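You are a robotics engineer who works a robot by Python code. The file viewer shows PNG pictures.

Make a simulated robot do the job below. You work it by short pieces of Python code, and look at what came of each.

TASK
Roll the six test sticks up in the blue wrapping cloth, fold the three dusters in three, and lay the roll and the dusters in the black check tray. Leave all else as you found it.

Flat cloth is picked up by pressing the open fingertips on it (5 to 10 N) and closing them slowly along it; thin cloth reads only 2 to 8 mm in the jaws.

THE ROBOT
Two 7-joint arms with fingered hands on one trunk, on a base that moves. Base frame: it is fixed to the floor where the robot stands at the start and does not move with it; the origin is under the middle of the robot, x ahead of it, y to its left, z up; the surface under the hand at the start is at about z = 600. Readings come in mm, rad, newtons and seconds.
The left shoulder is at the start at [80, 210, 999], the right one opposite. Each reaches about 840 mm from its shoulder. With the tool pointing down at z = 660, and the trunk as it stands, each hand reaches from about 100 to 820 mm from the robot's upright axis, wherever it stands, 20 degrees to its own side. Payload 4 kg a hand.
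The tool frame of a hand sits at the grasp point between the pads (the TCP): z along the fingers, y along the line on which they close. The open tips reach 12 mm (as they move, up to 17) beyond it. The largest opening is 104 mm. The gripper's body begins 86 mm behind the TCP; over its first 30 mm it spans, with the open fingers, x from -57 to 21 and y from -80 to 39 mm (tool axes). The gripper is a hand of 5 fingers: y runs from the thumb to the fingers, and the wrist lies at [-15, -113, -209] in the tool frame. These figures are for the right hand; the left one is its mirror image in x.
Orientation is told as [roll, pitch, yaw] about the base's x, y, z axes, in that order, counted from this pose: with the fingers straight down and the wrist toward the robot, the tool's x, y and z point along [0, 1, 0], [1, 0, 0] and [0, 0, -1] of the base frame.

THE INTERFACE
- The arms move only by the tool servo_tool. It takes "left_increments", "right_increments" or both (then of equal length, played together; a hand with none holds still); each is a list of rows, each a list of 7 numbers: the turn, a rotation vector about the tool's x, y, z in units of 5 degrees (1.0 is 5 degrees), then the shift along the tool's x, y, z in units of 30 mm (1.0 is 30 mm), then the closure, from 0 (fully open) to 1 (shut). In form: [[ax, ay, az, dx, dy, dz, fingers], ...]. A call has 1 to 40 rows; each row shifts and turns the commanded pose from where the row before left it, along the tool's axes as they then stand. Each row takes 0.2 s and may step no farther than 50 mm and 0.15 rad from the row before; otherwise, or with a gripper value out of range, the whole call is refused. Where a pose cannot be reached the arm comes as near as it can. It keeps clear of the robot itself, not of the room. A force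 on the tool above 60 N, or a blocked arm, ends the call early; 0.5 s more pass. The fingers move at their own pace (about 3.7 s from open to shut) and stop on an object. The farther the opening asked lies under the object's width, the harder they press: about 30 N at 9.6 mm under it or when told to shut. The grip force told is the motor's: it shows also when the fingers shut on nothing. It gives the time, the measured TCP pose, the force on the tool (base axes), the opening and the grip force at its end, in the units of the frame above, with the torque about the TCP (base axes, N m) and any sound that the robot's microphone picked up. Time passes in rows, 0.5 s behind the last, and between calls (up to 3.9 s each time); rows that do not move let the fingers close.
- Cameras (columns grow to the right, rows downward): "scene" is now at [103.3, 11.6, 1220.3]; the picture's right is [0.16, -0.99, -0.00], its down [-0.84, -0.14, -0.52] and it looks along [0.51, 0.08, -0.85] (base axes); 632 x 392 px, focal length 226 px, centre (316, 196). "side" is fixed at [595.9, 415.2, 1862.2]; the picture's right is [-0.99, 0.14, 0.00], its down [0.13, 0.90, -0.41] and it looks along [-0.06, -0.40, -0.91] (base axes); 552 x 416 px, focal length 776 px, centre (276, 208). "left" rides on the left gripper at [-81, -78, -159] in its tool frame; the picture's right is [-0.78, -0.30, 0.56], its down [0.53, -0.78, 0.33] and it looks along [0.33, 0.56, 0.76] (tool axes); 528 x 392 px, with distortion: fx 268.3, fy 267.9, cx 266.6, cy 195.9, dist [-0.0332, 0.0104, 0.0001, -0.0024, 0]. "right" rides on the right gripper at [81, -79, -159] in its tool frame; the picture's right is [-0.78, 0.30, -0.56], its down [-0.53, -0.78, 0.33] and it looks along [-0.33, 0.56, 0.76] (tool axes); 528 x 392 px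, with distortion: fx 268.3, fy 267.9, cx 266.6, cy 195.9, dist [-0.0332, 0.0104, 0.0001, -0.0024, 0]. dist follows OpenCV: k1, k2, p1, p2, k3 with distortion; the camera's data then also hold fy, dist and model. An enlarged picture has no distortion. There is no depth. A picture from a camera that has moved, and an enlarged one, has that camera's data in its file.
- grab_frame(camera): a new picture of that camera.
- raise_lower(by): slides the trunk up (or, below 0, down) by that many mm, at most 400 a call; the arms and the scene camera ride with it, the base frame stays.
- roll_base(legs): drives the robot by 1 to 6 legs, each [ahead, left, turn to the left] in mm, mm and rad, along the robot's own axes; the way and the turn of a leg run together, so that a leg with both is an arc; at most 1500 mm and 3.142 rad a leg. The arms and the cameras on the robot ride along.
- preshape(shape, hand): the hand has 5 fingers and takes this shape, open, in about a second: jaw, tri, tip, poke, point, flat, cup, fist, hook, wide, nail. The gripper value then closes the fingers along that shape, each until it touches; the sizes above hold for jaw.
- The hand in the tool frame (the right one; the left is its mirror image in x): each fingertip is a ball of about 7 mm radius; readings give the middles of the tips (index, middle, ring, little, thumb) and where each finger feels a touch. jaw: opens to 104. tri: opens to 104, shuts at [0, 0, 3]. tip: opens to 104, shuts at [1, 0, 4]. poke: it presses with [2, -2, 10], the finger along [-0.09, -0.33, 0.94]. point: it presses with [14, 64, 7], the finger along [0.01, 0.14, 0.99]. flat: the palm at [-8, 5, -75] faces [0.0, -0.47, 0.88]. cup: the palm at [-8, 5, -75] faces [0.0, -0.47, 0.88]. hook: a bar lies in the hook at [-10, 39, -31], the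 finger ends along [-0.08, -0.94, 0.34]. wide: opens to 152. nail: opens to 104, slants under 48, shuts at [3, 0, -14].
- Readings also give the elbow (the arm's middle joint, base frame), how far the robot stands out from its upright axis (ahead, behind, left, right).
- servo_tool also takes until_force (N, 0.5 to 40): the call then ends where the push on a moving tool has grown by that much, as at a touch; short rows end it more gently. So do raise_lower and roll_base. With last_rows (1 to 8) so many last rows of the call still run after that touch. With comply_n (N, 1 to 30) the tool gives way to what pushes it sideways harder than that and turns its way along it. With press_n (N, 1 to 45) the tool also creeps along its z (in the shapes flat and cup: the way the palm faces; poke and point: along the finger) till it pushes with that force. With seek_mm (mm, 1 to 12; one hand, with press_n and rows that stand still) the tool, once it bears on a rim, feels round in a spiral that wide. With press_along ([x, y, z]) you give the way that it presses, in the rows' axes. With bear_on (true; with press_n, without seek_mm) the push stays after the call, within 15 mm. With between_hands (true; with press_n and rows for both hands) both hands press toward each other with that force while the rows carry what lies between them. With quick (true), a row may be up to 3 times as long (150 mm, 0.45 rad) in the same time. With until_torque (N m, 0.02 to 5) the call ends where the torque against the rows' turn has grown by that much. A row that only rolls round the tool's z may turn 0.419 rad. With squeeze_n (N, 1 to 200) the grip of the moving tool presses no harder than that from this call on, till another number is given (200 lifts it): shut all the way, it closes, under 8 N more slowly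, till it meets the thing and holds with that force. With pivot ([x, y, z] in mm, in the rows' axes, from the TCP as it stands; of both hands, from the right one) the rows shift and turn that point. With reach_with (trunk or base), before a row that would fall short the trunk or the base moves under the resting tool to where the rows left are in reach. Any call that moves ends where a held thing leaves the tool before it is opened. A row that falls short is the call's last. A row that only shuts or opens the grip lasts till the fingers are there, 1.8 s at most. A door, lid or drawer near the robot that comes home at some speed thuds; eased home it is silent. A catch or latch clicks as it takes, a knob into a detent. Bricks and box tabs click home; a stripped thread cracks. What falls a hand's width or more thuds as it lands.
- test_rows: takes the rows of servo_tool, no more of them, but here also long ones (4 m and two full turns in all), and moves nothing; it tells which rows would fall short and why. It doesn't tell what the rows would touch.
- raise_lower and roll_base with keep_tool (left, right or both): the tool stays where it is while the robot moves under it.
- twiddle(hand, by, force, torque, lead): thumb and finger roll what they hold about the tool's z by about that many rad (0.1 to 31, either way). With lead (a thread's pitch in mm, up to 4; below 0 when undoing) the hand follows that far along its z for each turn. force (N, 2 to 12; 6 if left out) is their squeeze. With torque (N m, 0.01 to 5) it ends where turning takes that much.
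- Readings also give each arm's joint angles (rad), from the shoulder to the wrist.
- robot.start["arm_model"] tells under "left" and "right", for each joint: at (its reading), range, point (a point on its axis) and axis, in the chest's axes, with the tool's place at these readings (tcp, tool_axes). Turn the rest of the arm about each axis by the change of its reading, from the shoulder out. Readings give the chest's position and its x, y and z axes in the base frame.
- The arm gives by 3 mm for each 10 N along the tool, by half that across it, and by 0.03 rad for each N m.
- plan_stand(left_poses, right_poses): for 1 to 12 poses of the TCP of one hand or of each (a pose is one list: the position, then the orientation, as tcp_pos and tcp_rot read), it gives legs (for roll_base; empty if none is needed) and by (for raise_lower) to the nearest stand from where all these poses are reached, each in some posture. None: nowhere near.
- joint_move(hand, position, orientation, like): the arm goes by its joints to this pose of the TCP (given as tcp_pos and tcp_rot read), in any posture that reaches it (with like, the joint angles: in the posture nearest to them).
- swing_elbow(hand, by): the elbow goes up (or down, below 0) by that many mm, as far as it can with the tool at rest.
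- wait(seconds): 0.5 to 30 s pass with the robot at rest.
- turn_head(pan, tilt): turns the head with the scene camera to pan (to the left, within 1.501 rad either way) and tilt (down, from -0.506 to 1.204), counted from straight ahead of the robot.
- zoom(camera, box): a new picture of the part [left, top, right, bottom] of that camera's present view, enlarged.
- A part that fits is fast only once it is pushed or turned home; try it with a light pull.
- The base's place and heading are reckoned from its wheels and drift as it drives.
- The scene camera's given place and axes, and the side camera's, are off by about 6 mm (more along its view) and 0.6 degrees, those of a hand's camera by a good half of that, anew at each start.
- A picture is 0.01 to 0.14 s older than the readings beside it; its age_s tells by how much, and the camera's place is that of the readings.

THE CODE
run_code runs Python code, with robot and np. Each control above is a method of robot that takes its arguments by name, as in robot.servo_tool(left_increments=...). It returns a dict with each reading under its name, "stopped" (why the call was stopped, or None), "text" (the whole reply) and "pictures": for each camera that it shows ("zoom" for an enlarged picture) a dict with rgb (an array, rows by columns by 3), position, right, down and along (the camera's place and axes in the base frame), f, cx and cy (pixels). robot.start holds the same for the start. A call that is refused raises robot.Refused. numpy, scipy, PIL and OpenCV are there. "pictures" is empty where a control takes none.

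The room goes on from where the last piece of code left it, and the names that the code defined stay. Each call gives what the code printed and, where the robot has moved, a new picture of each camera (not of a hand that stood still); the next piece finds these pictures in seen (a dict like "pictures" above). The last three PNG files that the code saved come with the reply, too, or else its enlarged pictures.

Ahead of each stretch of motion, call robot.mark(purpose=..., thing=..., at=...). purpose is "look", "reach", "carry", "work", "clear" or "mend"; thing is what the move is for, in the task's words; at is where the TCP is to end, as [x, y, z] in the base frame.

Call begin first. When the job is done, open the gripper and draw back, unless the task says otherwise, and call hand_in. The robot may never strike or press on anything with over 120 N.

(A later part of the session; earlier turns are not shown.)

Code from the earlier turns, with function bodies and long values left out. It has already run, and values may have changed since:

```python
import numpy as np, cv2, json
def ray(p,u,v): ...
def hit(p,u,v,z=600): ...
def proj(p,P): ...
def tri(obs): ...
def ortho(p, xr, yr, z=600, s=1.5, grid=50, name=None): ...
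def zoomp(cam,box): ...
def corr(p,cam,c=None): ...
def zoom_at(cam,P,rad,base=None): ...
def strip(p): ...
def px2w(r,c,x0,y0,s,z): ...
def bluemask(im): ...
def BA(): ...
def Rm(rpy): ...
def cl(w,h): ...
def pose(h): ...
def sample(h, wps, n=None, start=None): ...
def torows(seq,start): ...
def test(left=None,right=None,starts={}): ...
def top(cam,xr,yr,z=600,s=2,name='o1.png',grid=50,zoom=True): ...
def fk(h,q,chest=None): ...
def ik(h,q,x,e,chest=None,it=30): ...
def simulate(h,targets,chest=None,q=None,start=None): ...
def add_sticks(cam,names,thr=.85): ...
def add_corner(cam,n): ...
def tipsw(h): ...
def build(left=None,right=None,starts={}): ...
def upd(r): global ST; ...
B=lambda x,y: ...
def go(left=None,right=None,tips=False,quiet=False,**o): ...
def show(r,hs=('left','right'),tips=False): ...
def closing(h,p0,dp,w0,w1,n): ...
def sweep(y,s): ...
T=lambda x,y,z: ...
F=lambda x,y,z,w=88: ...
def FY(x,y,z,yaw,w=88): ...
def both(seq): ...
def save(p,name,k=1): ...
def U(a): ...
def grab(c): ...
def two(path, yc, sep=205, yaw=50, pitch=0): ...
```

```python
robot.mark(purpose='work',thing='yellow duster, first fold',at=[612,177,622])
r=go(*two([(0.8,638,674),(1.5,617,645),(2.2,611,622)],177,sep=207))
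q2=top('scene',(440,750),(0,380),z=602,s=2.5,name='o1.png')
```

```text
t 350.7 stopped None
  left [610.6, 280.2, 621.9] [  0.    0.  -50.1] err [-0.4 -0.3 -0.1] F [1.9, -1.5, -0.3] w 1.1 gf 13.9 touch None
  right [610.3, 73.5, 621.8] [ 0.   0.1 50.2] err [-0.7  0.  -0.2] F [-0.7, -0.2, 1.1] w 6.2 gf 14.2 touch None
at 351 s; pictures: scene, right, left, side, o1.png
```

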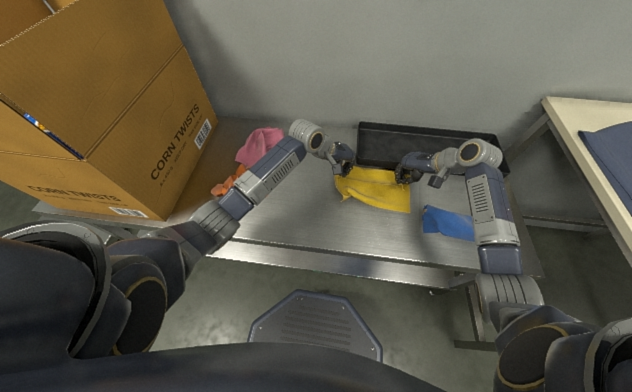

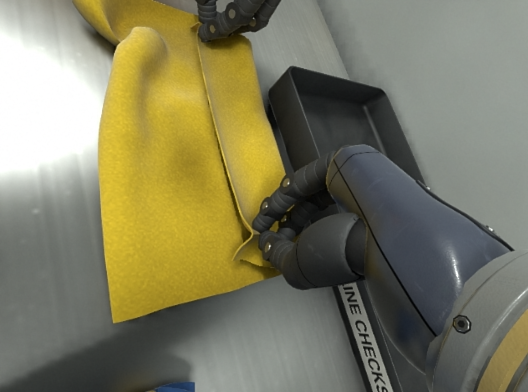

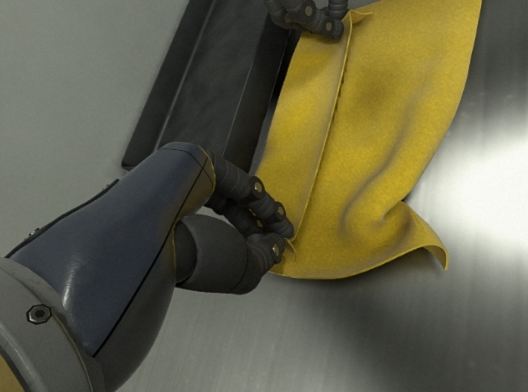

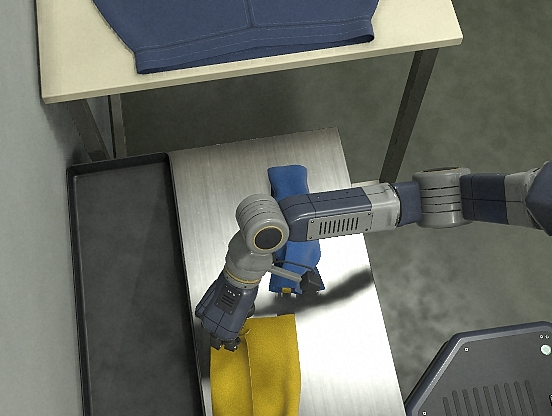

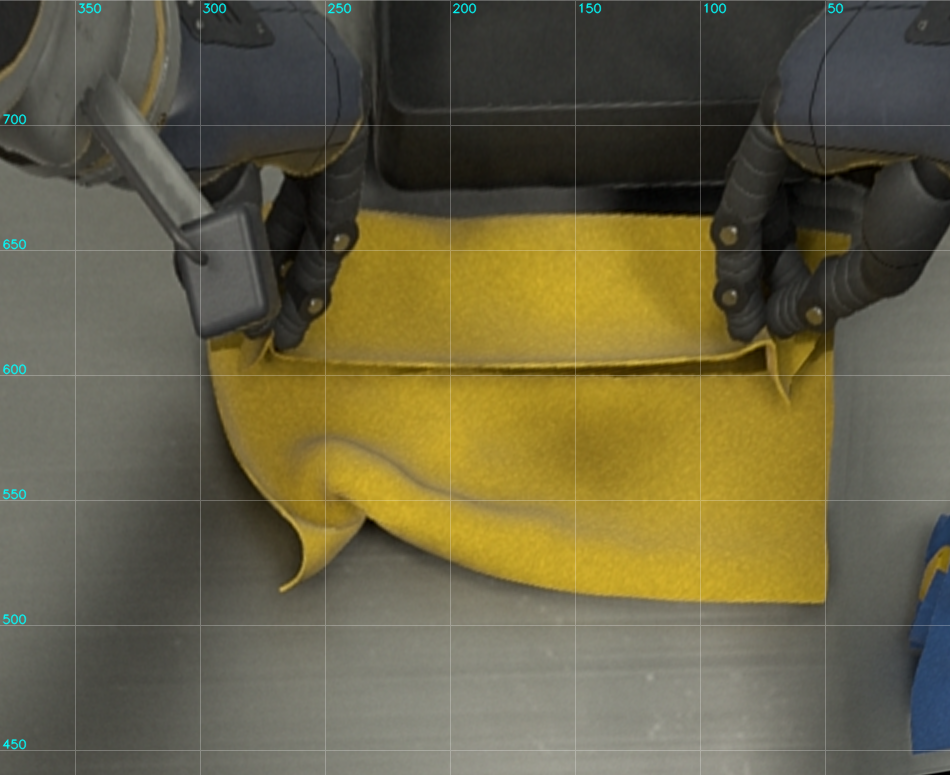

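```python
q2=top('side',(480,700),(20,230),z=605,s=4,name='o1.png',grid=20)
save(zoom_at('right',[625,75,610],55),'o2.png',1.6)
save(zoom_at('left',[625,280,610],55),'o3.png',1.6)
```

```text
at 351 s; pictures: o1.png, o2.png, o3.png
```

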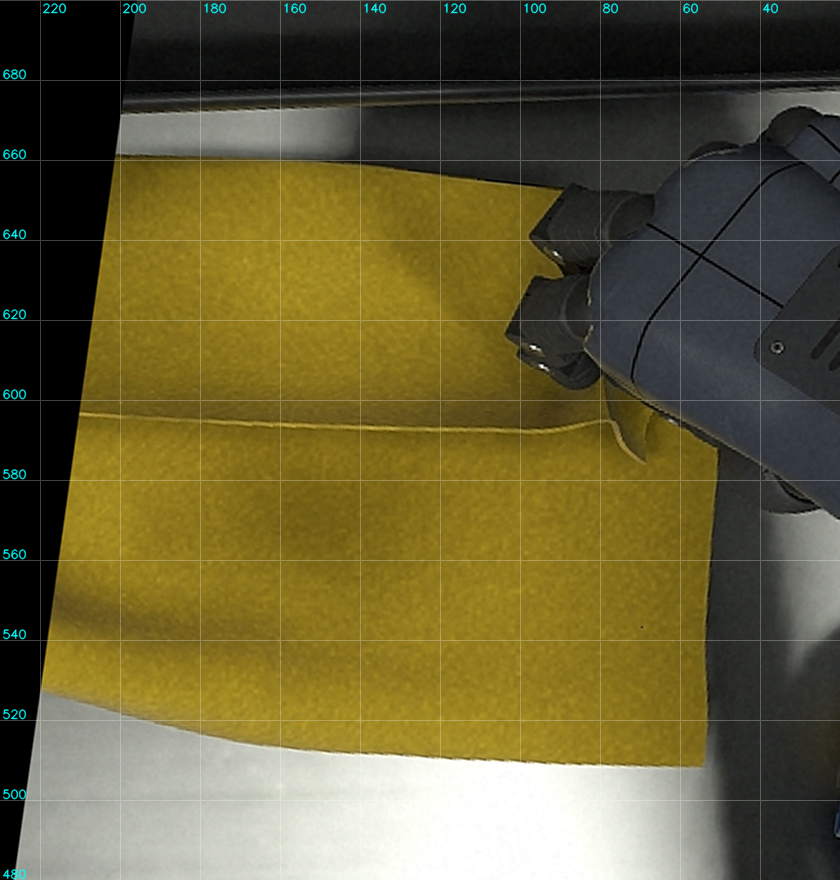

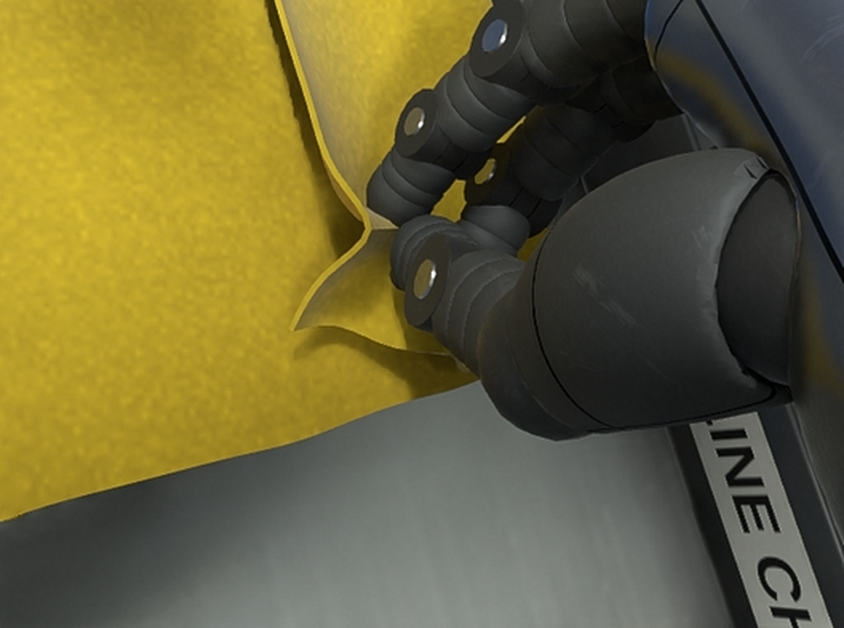

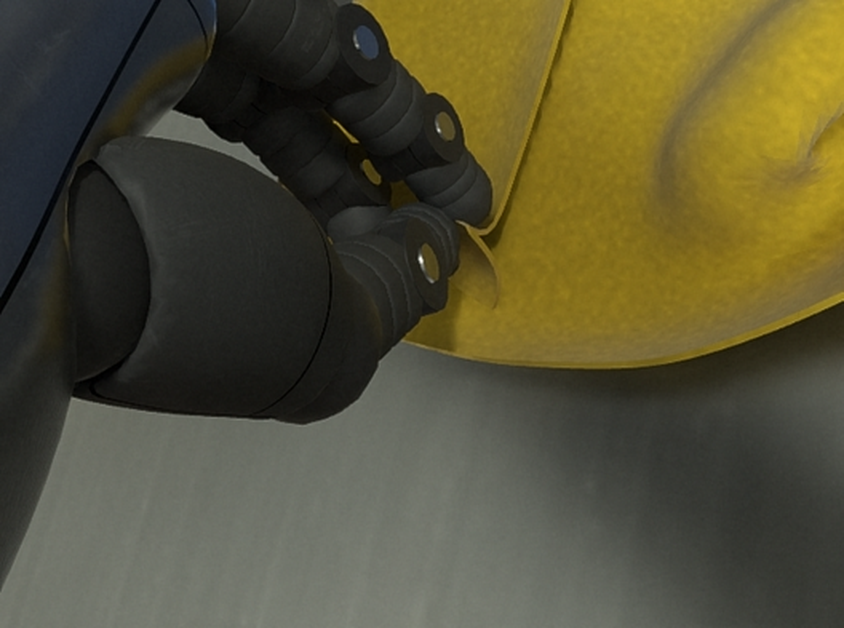

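```python
robot.mark(purpose='clear',thing='yellow duster, first flap',at=[560,177,690])
r=go(*two([(0.8,610,623,20),(1.6,604,655,26),(2.6,545,690,36)],177,sep=207))
q2=top('scene',(440,750),(0,380),z=602,s=2.5,name='o1.png')
save(zoom_at('left',[530,260,610],65),'o2.png',1.6)
```

```text
t 354.4 stopped None
  left [544.3, 279.9, 689.4] [  0.1   0.  -50.1] err [-0.7 -0.6 -0.6] F [1.6, -2.0, -0.3] w 32.4 gf 0.0 touch None
  right [544.5, 73.6, 689.9] [ 0.   0.2 50.2] err [-0.5  0.1 -0.1] F [0.7, -1.4, -1.5] w 33.8 gf 0.1 touch None
at 354 s; pictures: scene, right, left, side, o1.png, o2.png
```

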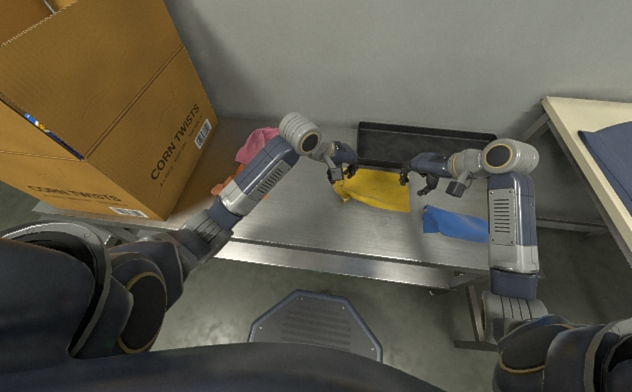

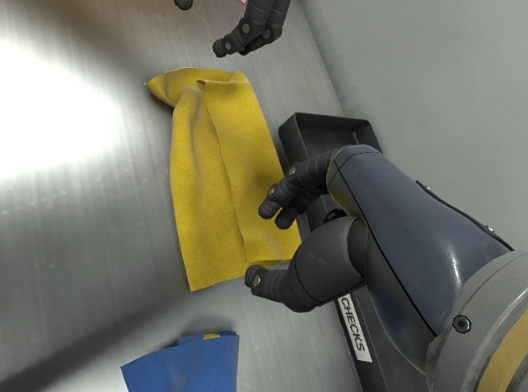

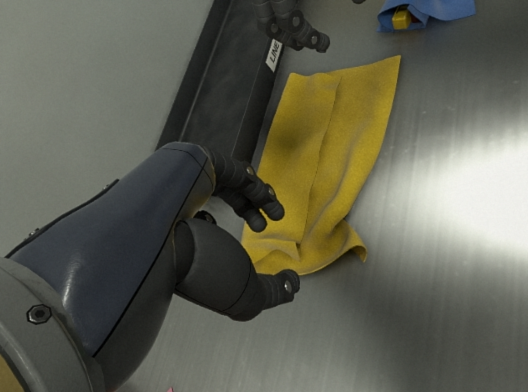

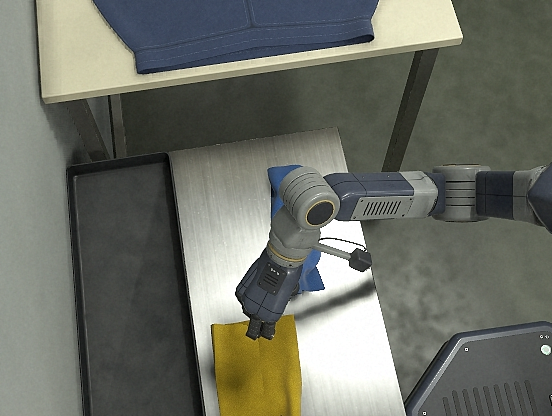

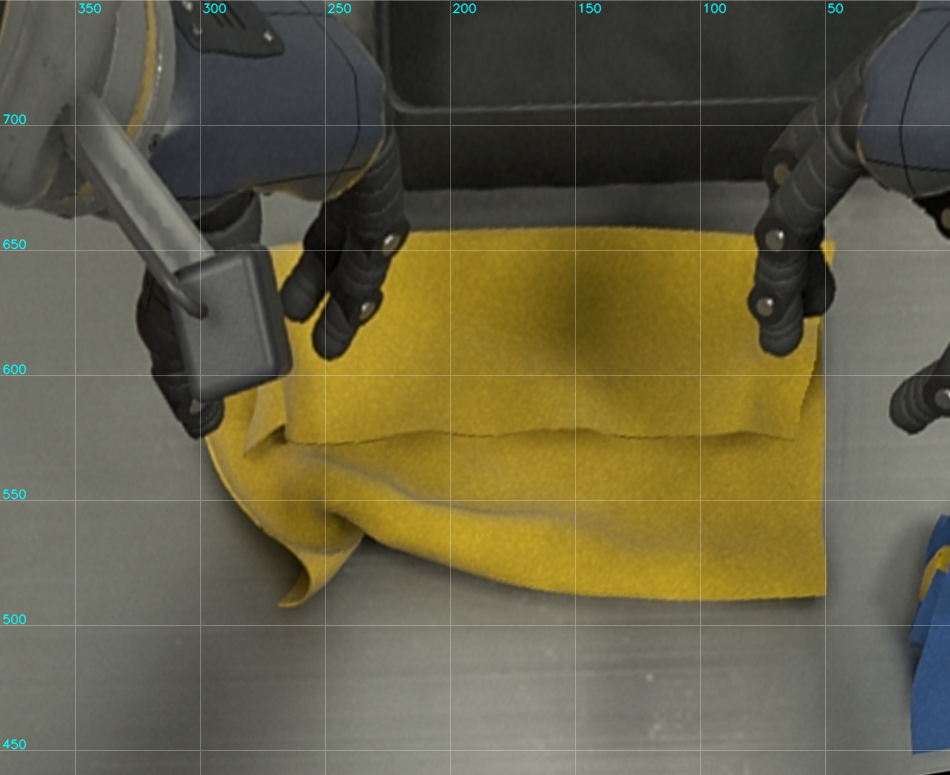

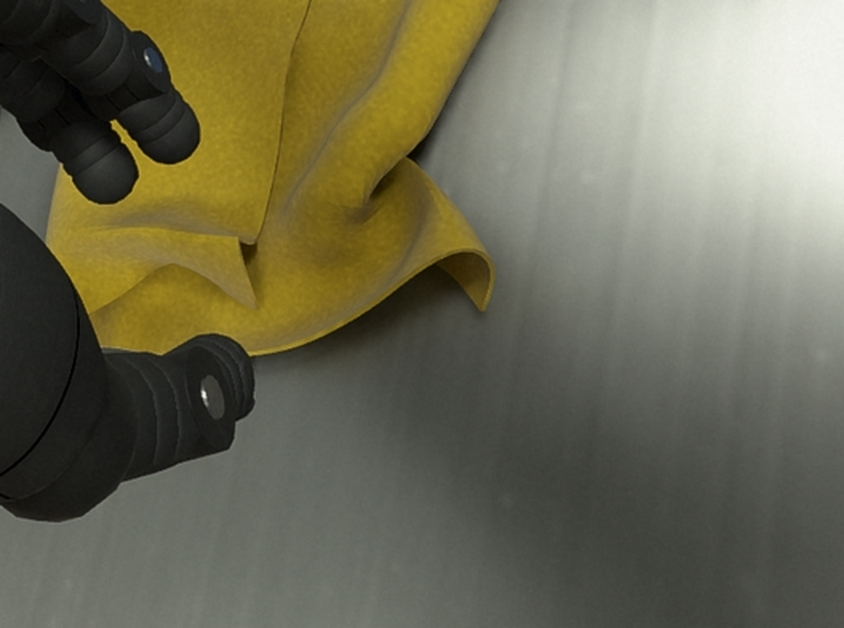

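```python
zl=zoom_at('left',[525,260,610],45); zr=zoom_at('right',[525,260,610],45); zs=zoom_at('scene',[525,260,610],45)
save(zl,'o1.png',1.6);save(zr,'o2.png',1.6);save(zs,'o3.png',1.6)
zl,zr,zs=corr(zl,'left'),corr(zr,'right'),corr(zs,'scene')
```

```text
at 354 s; pictures: o1.png, o2.png, o3.png
```

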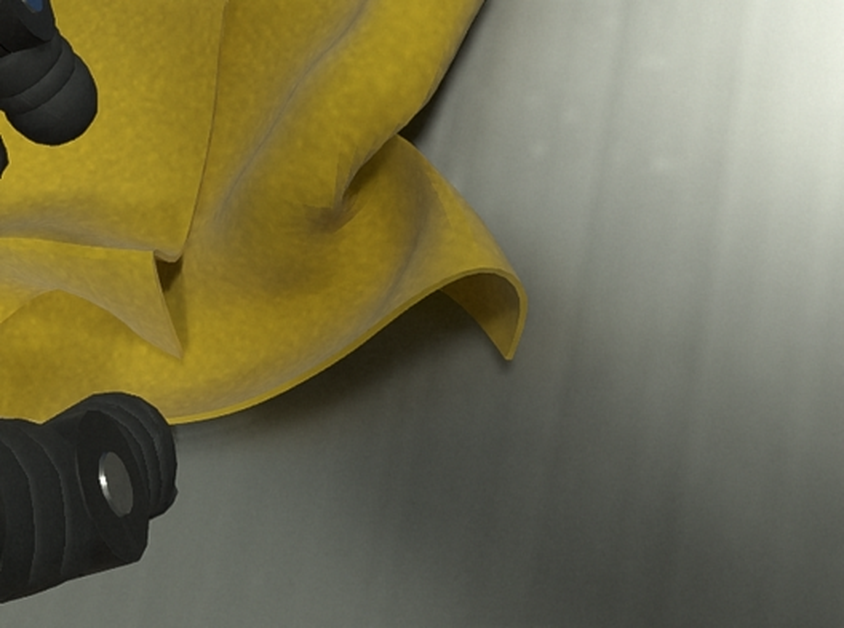

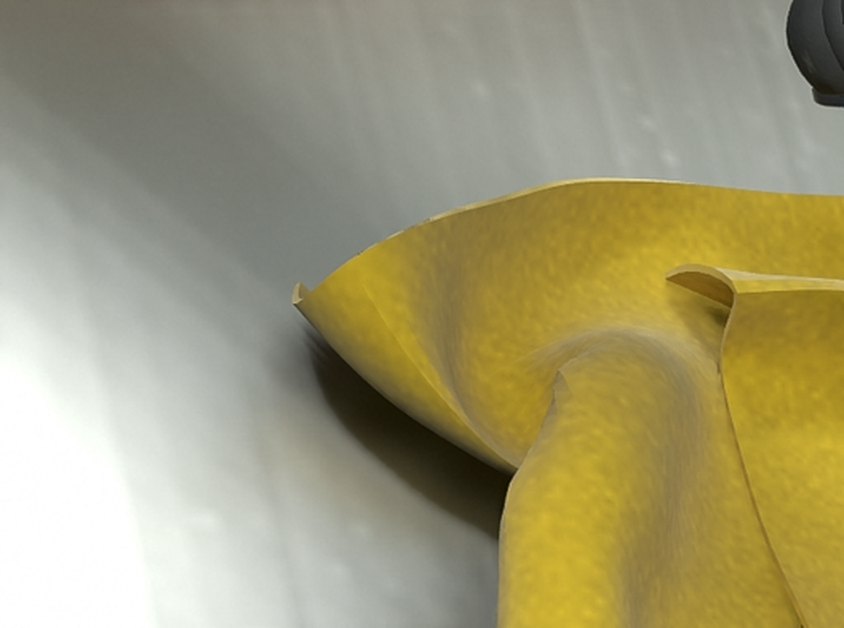

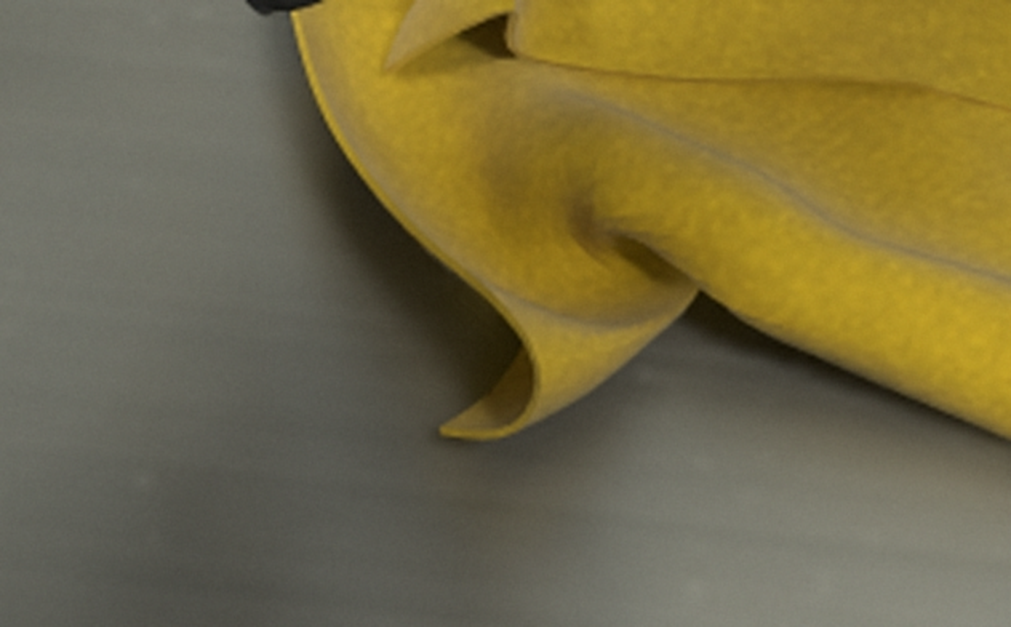

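```python
k=1.6
print('tip',tri([(zl,510/k,359/k),(zr,299/k,284/k),(zs,441/k,432/k)]))
print('buckle',tri([(zl,335/k,215/k),(zs,595/k,222/k)]))
print('flap tip',tri([(zl,181/k,358/k),(zr,667/k,276/k),(zs,387/k,69/k)]))
def curve3d(pa,A,pb,B):
    # points of polyline A (in pa) matched by epipolar to polyline B (in pb)
    B=np.array(B,float); t=np.linspace(0,len(B)-1,200); Bd=np.stack([np.interp(t,range(len(B)),B[:,i]) for i in(0,1)],1)
    for a in A:
        res=[tri([(pa,a[0],a[1]),(pb,b[0],b[1])]) for b in Bd]
        i=int(np.argmin([x[1][0] for x in res])); print(np.round(res[i][0],1),round(res[i][1][0],2),Bd[i].round()*k)
curve3d(zl,np.array([(524,310),(515,280),(485,270),(440,288),(390,322),(330,362),(260,402),(190,420)])/k,zr,np.array([(299,284),(293,300),(305,296),(350,260),(400,232),(460,210),(520,192),(580,179),(700,184),(840,196)])/k)
```

```text
tip (array([506.21362551, 269.2879884 , 604.67956202]), [1.0374218478696096, 0.7412794933440384, 0.7221878055087839])
buckle (array([537.4001734 , 252.17549724, 614.52338833]), [1.2640370049976184, 1.2640370049976652])
flap tip (array([565.97275595, 283.60786729, 603.83024233]), [1.031248034112154, 0.31161144298587873, 0.8697327435301])
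[503.6 262.1 610. ] 0.38 [292.8 299.2]
[503.8 258.4 615.8] 0.0 [305.6 296. ]
[506.9 258.5 621.8] 0.03 [337.6 270.4]
[512.8 263.  623.1] 0.06 [379.2 243.2]
[520.5 269.9 620.8] 0.01 [424. 224.]
[530.7 278.5 617. ] 0.09 [476.8 204.8]
[543.4 288.2 612.7] 0.01 [539.2 187.2]
[557.2 294.8 610.3] 0.17 [614.4 180.8]
at 354 s; pictures: none, as the robot has not moved
```

```python
PL=np.array([507,262,611.5]); PR=np.array([512,49.5,609.5])+U(45)*30
robot.mark(purpose='reach',thing='yellow duster, near corners',at=PR.round().tolist())
r=go(left=[(1.4,[PL[0],PL[1],642],[0,0,-3],28),(2.2,PL,None,28)],right=[(1.4,[PR[0],PR[1],630],[0,0,45],36),(2.2,PR,None,36)],tips=True)
save(zoom_at('left',[515,260,610],45),'o1.png',1.6)
robot.mark(purpose='work',thing='yellow duster, pinch near corners',at=(PR-U(45)*5).round().tolist())
r=go(left=closing('left',PL,[0,0,0],28,14,5)+[(1.8,None,None,0)],right=closing('right',PR,-U(45)*5,36,14,5)+[(1.8,None,None,0)],tips=True,squeeze_n=14)
save(zoom_at('left',[515,260,610],45),'o2.png',1.6);save(zoom_at('right',[530,70,610],45),'o3.png',1.6)
```

```text
t 357.4 stopped None
  left [507.5, 261.4, 614.1] [-0.2 -0.4 -3.2] err [ 0.5 -0.6  2.6] F [2.6, -0.6, 4.4] w 27.0 gf 0.0 touch None
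   tips [[-7.8, 20.0, 4.4], [0.1, -21.3, 3.4]] j [0.049, 0.412, -0.937, 1.625, -0.154, -1.429, 0.857] elb [234.0, 517.0, 719.0]
  right [532.8, 70.7, 612.6] [ 0.1 -0.2 44.9] err [-0.4 -0.   3.1] F [-2.6, 0.0, 8.1] w 35.4 gf 0.1 touch None
   tips [[8.7, 24.2, 4.5], [-0.8, -26.0, 3.5]] j [0.949, 0.431, -0.894, 1.587, 0.798, -1.381, -0.766] elb [179.0, -26.0, 721.0]
t 360.5 stopped None
  left [507.1, 261.7, 613.1] [-0.1 -0.2 -3.2] err [ 0.1 -0.3  1.6] F [-0.2, -0.7, 4.3] w 4.6 gf 13.8 touch None
   tips [[-8.2, 8.5, 3.0], [-0.9, 0.4, -0.5]] j [0.049, 0.412, -0.937, 1.623, -0.152, -1.431, 0.855] elb [234.0, 517.0, 719.0]
  right [529.8, 67.2, 612.1] [-0.1 -0.2 44.9] err [0.1 0.  2.6] F [0.0, 0.6, 6.2] w 7.8 gf 14.1 touch None
   tips [[7.4, 8.7, 3.7], [0.8, -5.7, 1.1]] j [0.965, 0.419, -0.892, 1.599, 0.794, -1.389, -0.782] elb [175.0, -24.0, 719.0]
at 360 s; pictures: scene, right, left, side, o1.png, o2.png, o3.png
```

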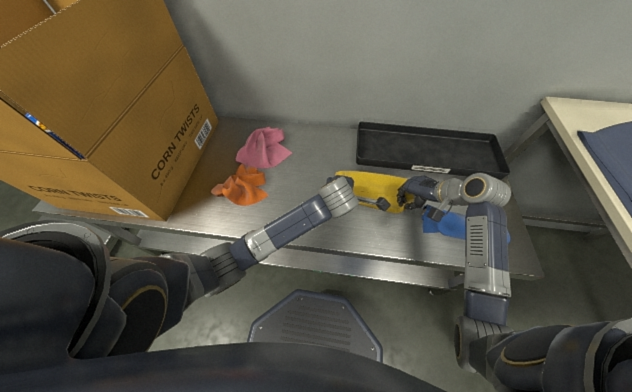

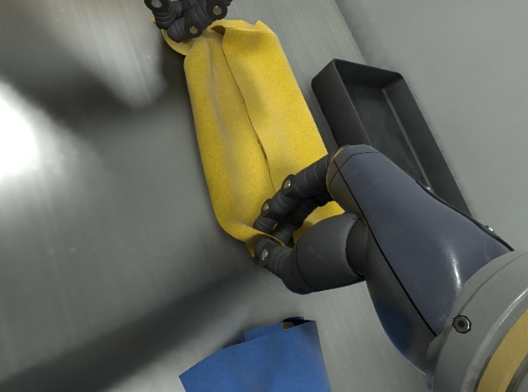

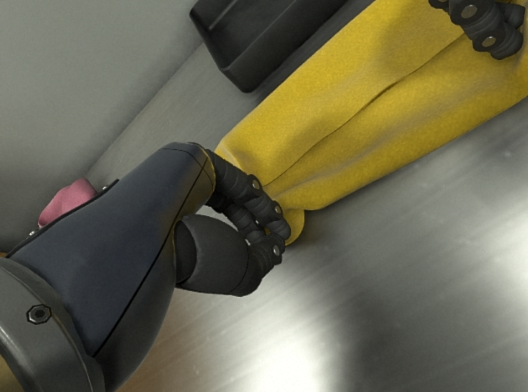

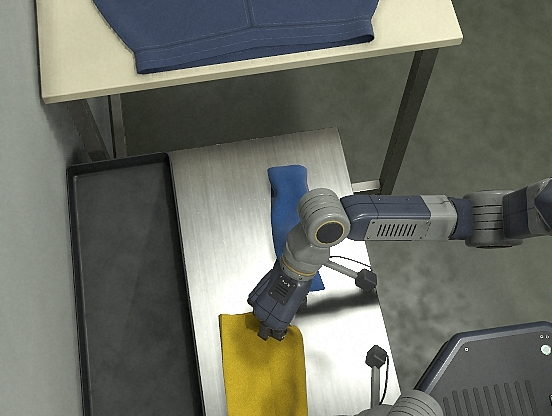

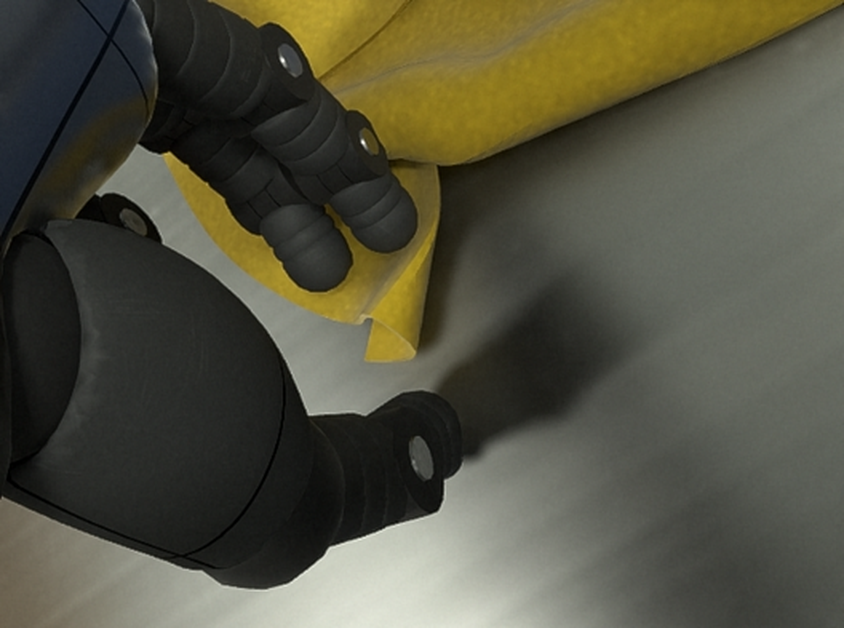

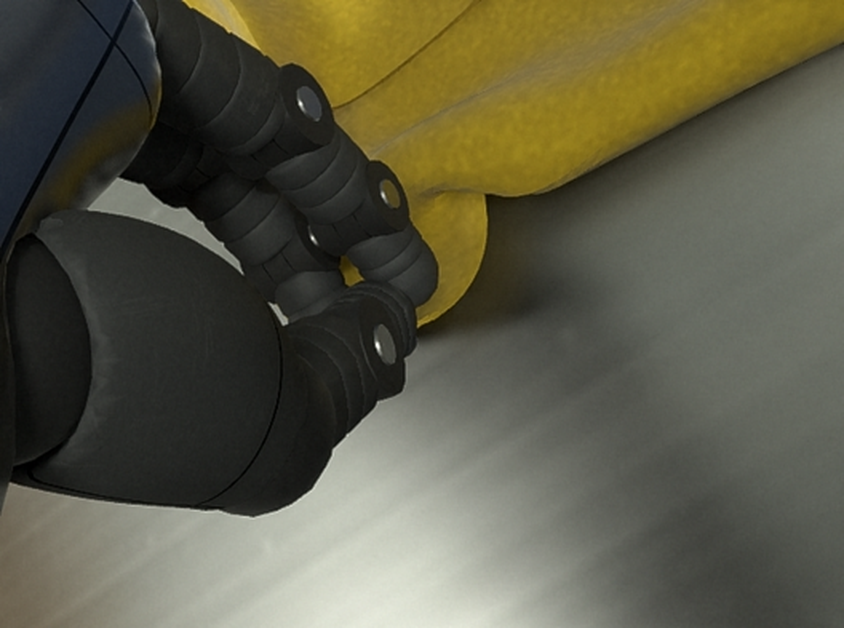

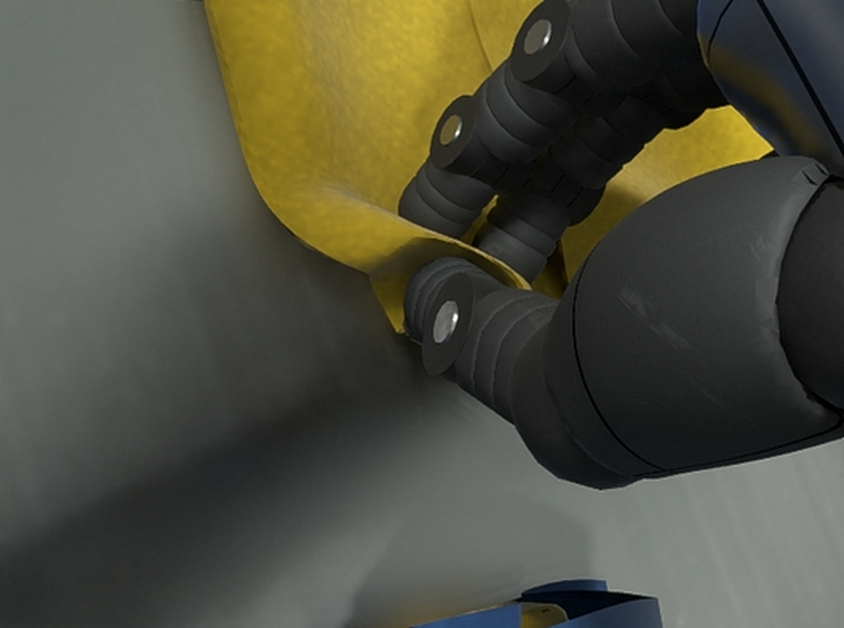

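```python
robot.mark(purpose='work',thing='yellow duster, second fold',at=[535,172,662])
r=go(left=[(0.8,[505,272,636],[0,0,-18],0),(1.8,[530,281,662],[0,0,-45])],right=[(0.8,[523,66,636],None,0),(1.8,[535,64,662],[0,0,45])],tips=True)
q2=top('scene',(440,750),(0,380),z=602,s=2.5,name='o1.png')
```

```text
t 361.7 stopped stopped in row 4 (left hand): the held thing left the tool; the commanded pose is now the measured one stopped in row 4 (left hand): the held thing left the tool; the commanded pose is now the measured one
  left [504.5, 270.9, 634.7] [  0.    0.1 -17.1]  F [0.2, -0.9, 0.0] w 0.0 gf 2.5 touch None
   tips [[-10.7, 6.7, 4.9], [-0.8, -2.4, 2.7]] j [0.173, 0.396, -0.941, 1.724, 0.01, -1.388, 0.525] elb [226.0, 529.0, 717.0]
  right [523.0, 66.0, 634.7] [-0.1  0.  44.9]  F [-1.1, 0.2, -1.3] w 7.0 gf 14.1 touch None
   tips [[7.4, 8.7, 3.7], [0.8, -5.7, 1.1]] j [0.972, 0.436, -0.88, 1.667, 0.801, -1.457, -0.738] elb [177.0, -28.0, 721.0]
at 362 s; pictures: scene, right, left, side, o1.png
```

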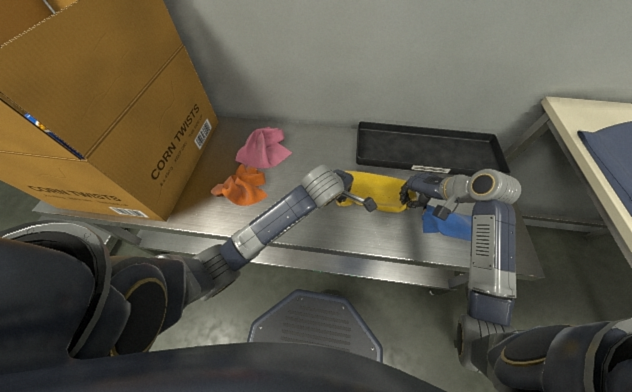

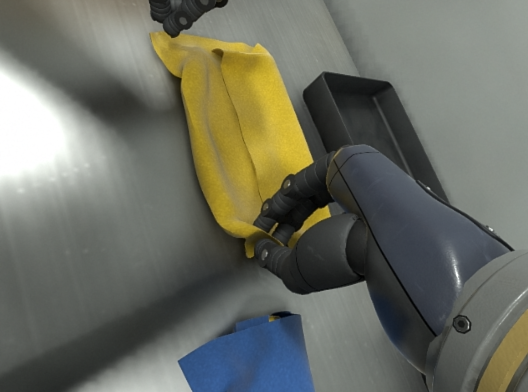

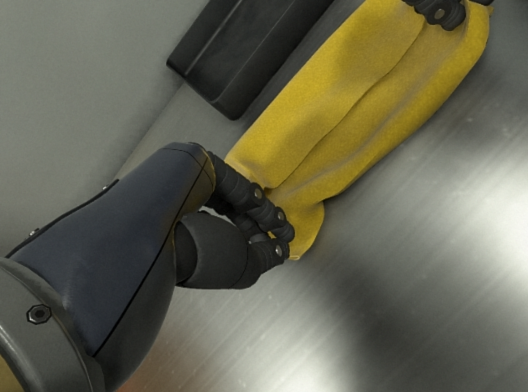

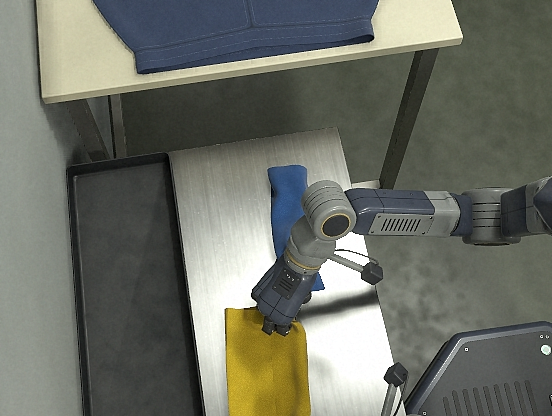

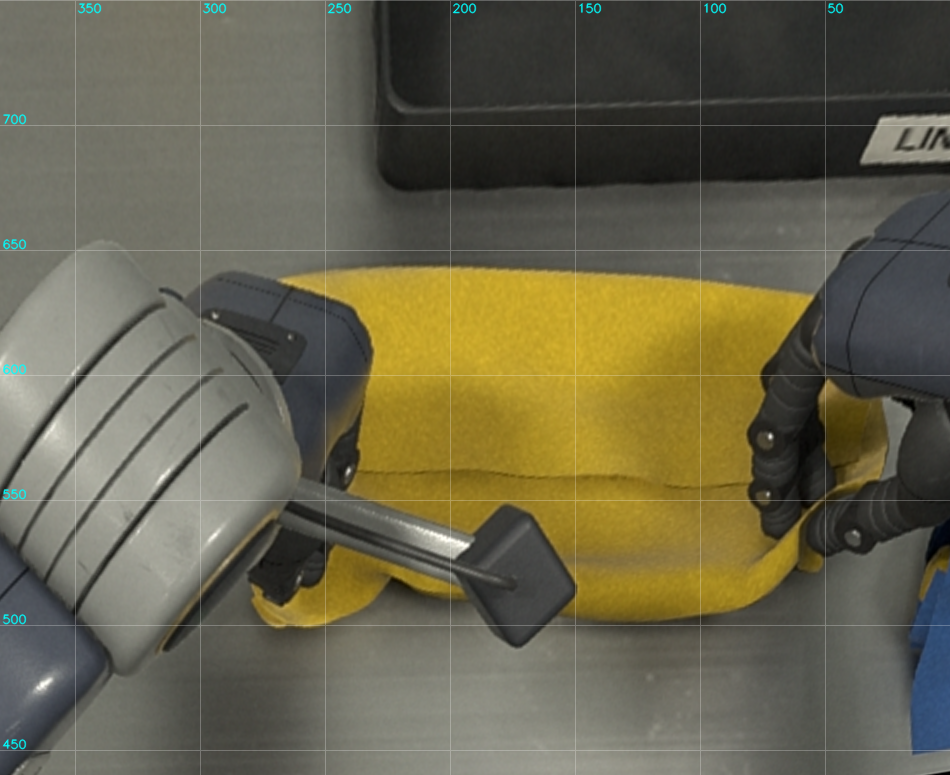

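```python
zl=zoom_at('left',[515,250,610],55); zr=zoom_at('right',[520,240,610],65); zs=zoom_at('scene',[520,170,610],140)
save(zl,'o1.png',1.6);save(zr,'o2.png',1.6);save(zs,'o3.png',1.6)
zl,zr,zs=corr(zl,'left'),corr(zr,'right'),corr(zs,'scene')
```

```text
at 363 s; pictures: o1.png, o2.png, o3.png
```

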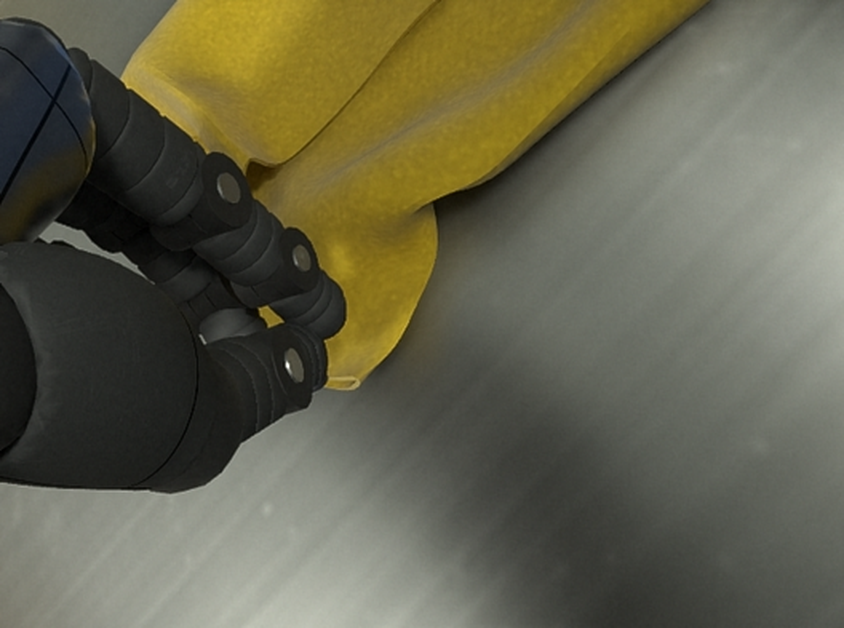

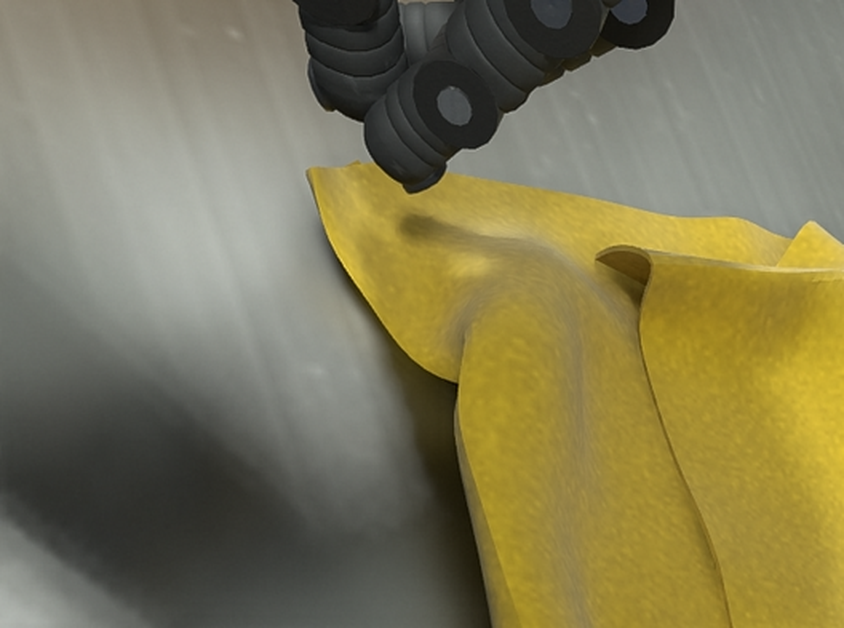

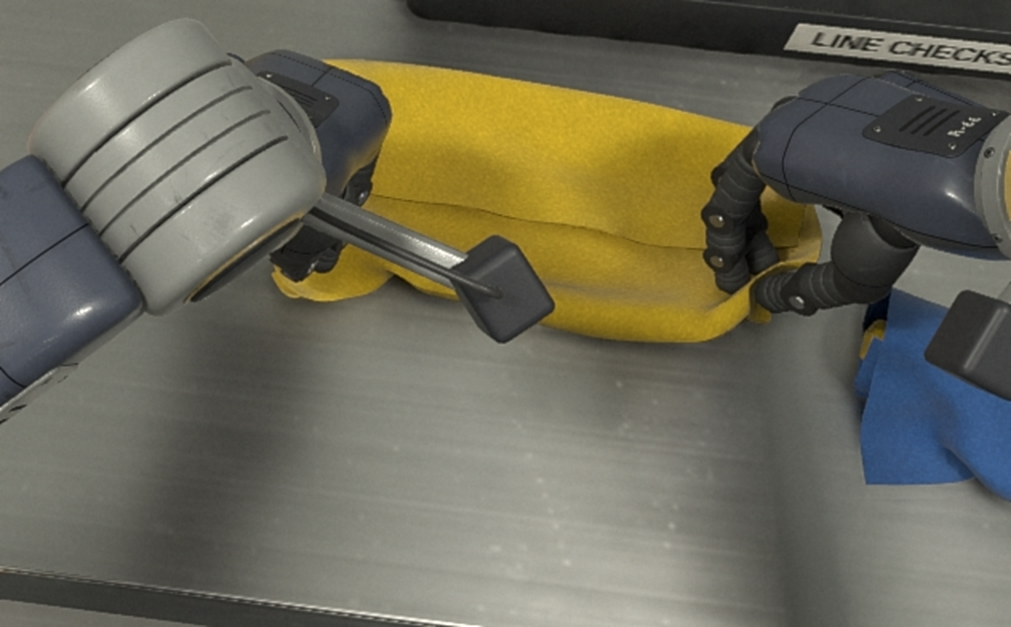

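```python
print('fold end',tri([(zl,358/k,385/k),(zr,308/k,169/k),(zs,294/k,297/k)]))
print('lobe edge',hit(zr,355/k,162/k,603),hit(zr,500/k,183/k,602),hit(zr,680/k,217/k,602),hit(zr,410/k,355/k,604))
print('buckle',tri([(zl,412/k,215/k),(zr,466/k,325/k)]))
print('flap tip',hit(zr,596/k,258/k,604),'flap edge',hit(zr,642/k,330/k,606),hit(zr,680/k,470/k,606))
q=top('right',(470,660),(150,330),z=603,s=5,name='o1.png',grid=20)
```

```text
fold end (array([495.6326733 , 268.22891349, 609.55766457]), [0.27317327013609, 0.17646553807644375, 0.3697082731565849])
lobe edge [509.11182114 279.789381   603.        ] [541.31538919 283.70477298 602.        ] [587.80087753 285.43607087 602.        ] [506.79174983 234.05997691 604.        ]
buckle (array([511.83198711, 229.81716568, 618.21868241]), [0.15259171771545693, 0.15259171771544322])
flap tip [557.64407193 266.05924178 604.        ] flap edge [561.31876269 246.40077774 606.        ] [557.95294643 211.03604515 606.        ]
at 363 s; pictures: o1.png
```

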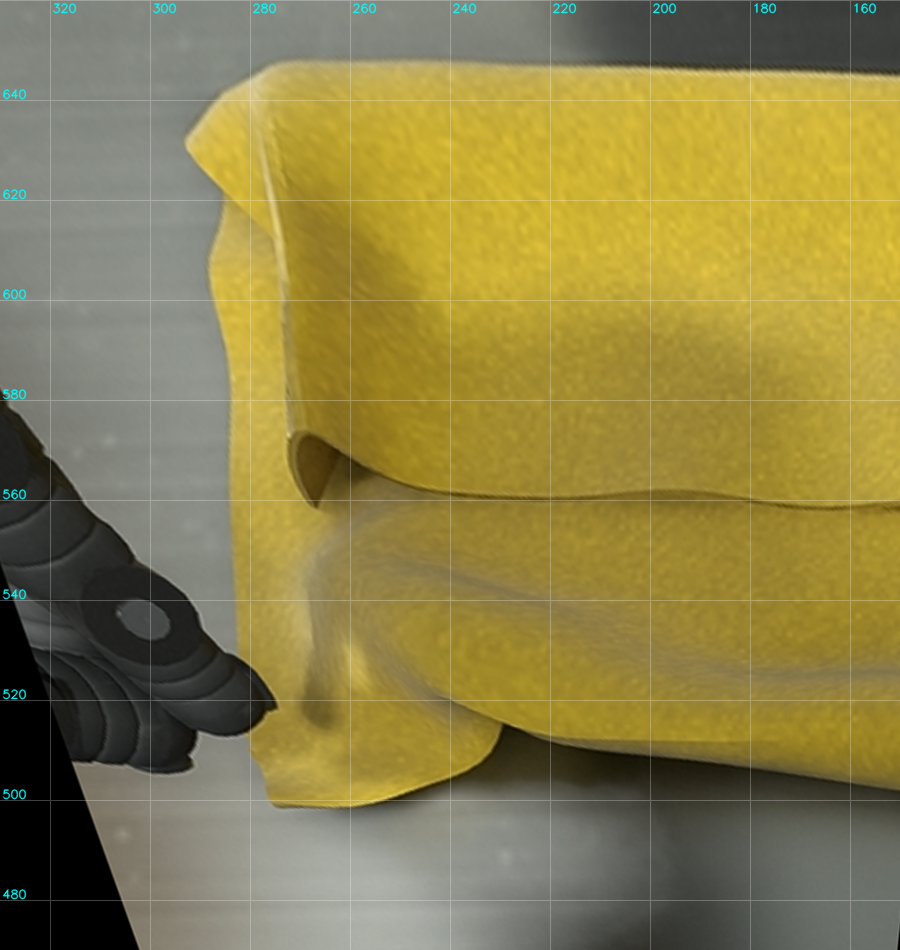

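```python
PL=np.array([501.5,271,609.5])+U(-30)*24.5
robot.mark(purpose='mend',thing='yellow duster, left near corner that slipped',at=PL.round().tolist())
r=go(left=[(1.2,[PL[0]-2,PL[1]+1,636],[0,-1.5,-30],33),(2.0,PL,None,33)],tips=True)
save(zoom_at('left',[520,260,610],45),'o1.png',1.6)
r=go(left=closing('left',PL,-U(-30)*4,33,14,5)+[(1.8,None,None,0)],tips=True,squeeze_n=14)
save(zoom_at('left',[520,260,610],45),'o2.png',1.6);save(zoom_at('right',[520,255,610],55),'o3.png',1.6)
```

```text
t 364.9 stopped None
  left [522.7, 258.6, 613.7] [  0.   -1.4 -30.2] err [-0.  -0.1  4.2] F [-0.5, -1.1, 7.8] w 33.5 gf 0.2 touch None
   tips [[-8.4, 23.2, 4.0], [-0.1, -24.6, 2.9]] j [0.22, 0.419, -0.942, 1.611, 0.182, -1.199, 0.26] elb [230.0, 536.0, 720.0]
t 368.1 stopped None
  left [520.2, 259.7, 612.2] [ -0.1  -2.  -30.1] err [ 0.9 -1.1  2.7] F [2.1, -3.1, 3.6] w 11.1 gf 14.3 touch None
   tips [[-8.2, 10.5, 3.3], [-0.9, -3.9, 0.0]] j [0.234, 0.393, -0.946, 1.627, 0.166, -1.187, 0.251] elb [223.0, 536.0, 717.0]
at 368 s; pictures: scene, left, side, o1.png, o2.png, o3.png
```

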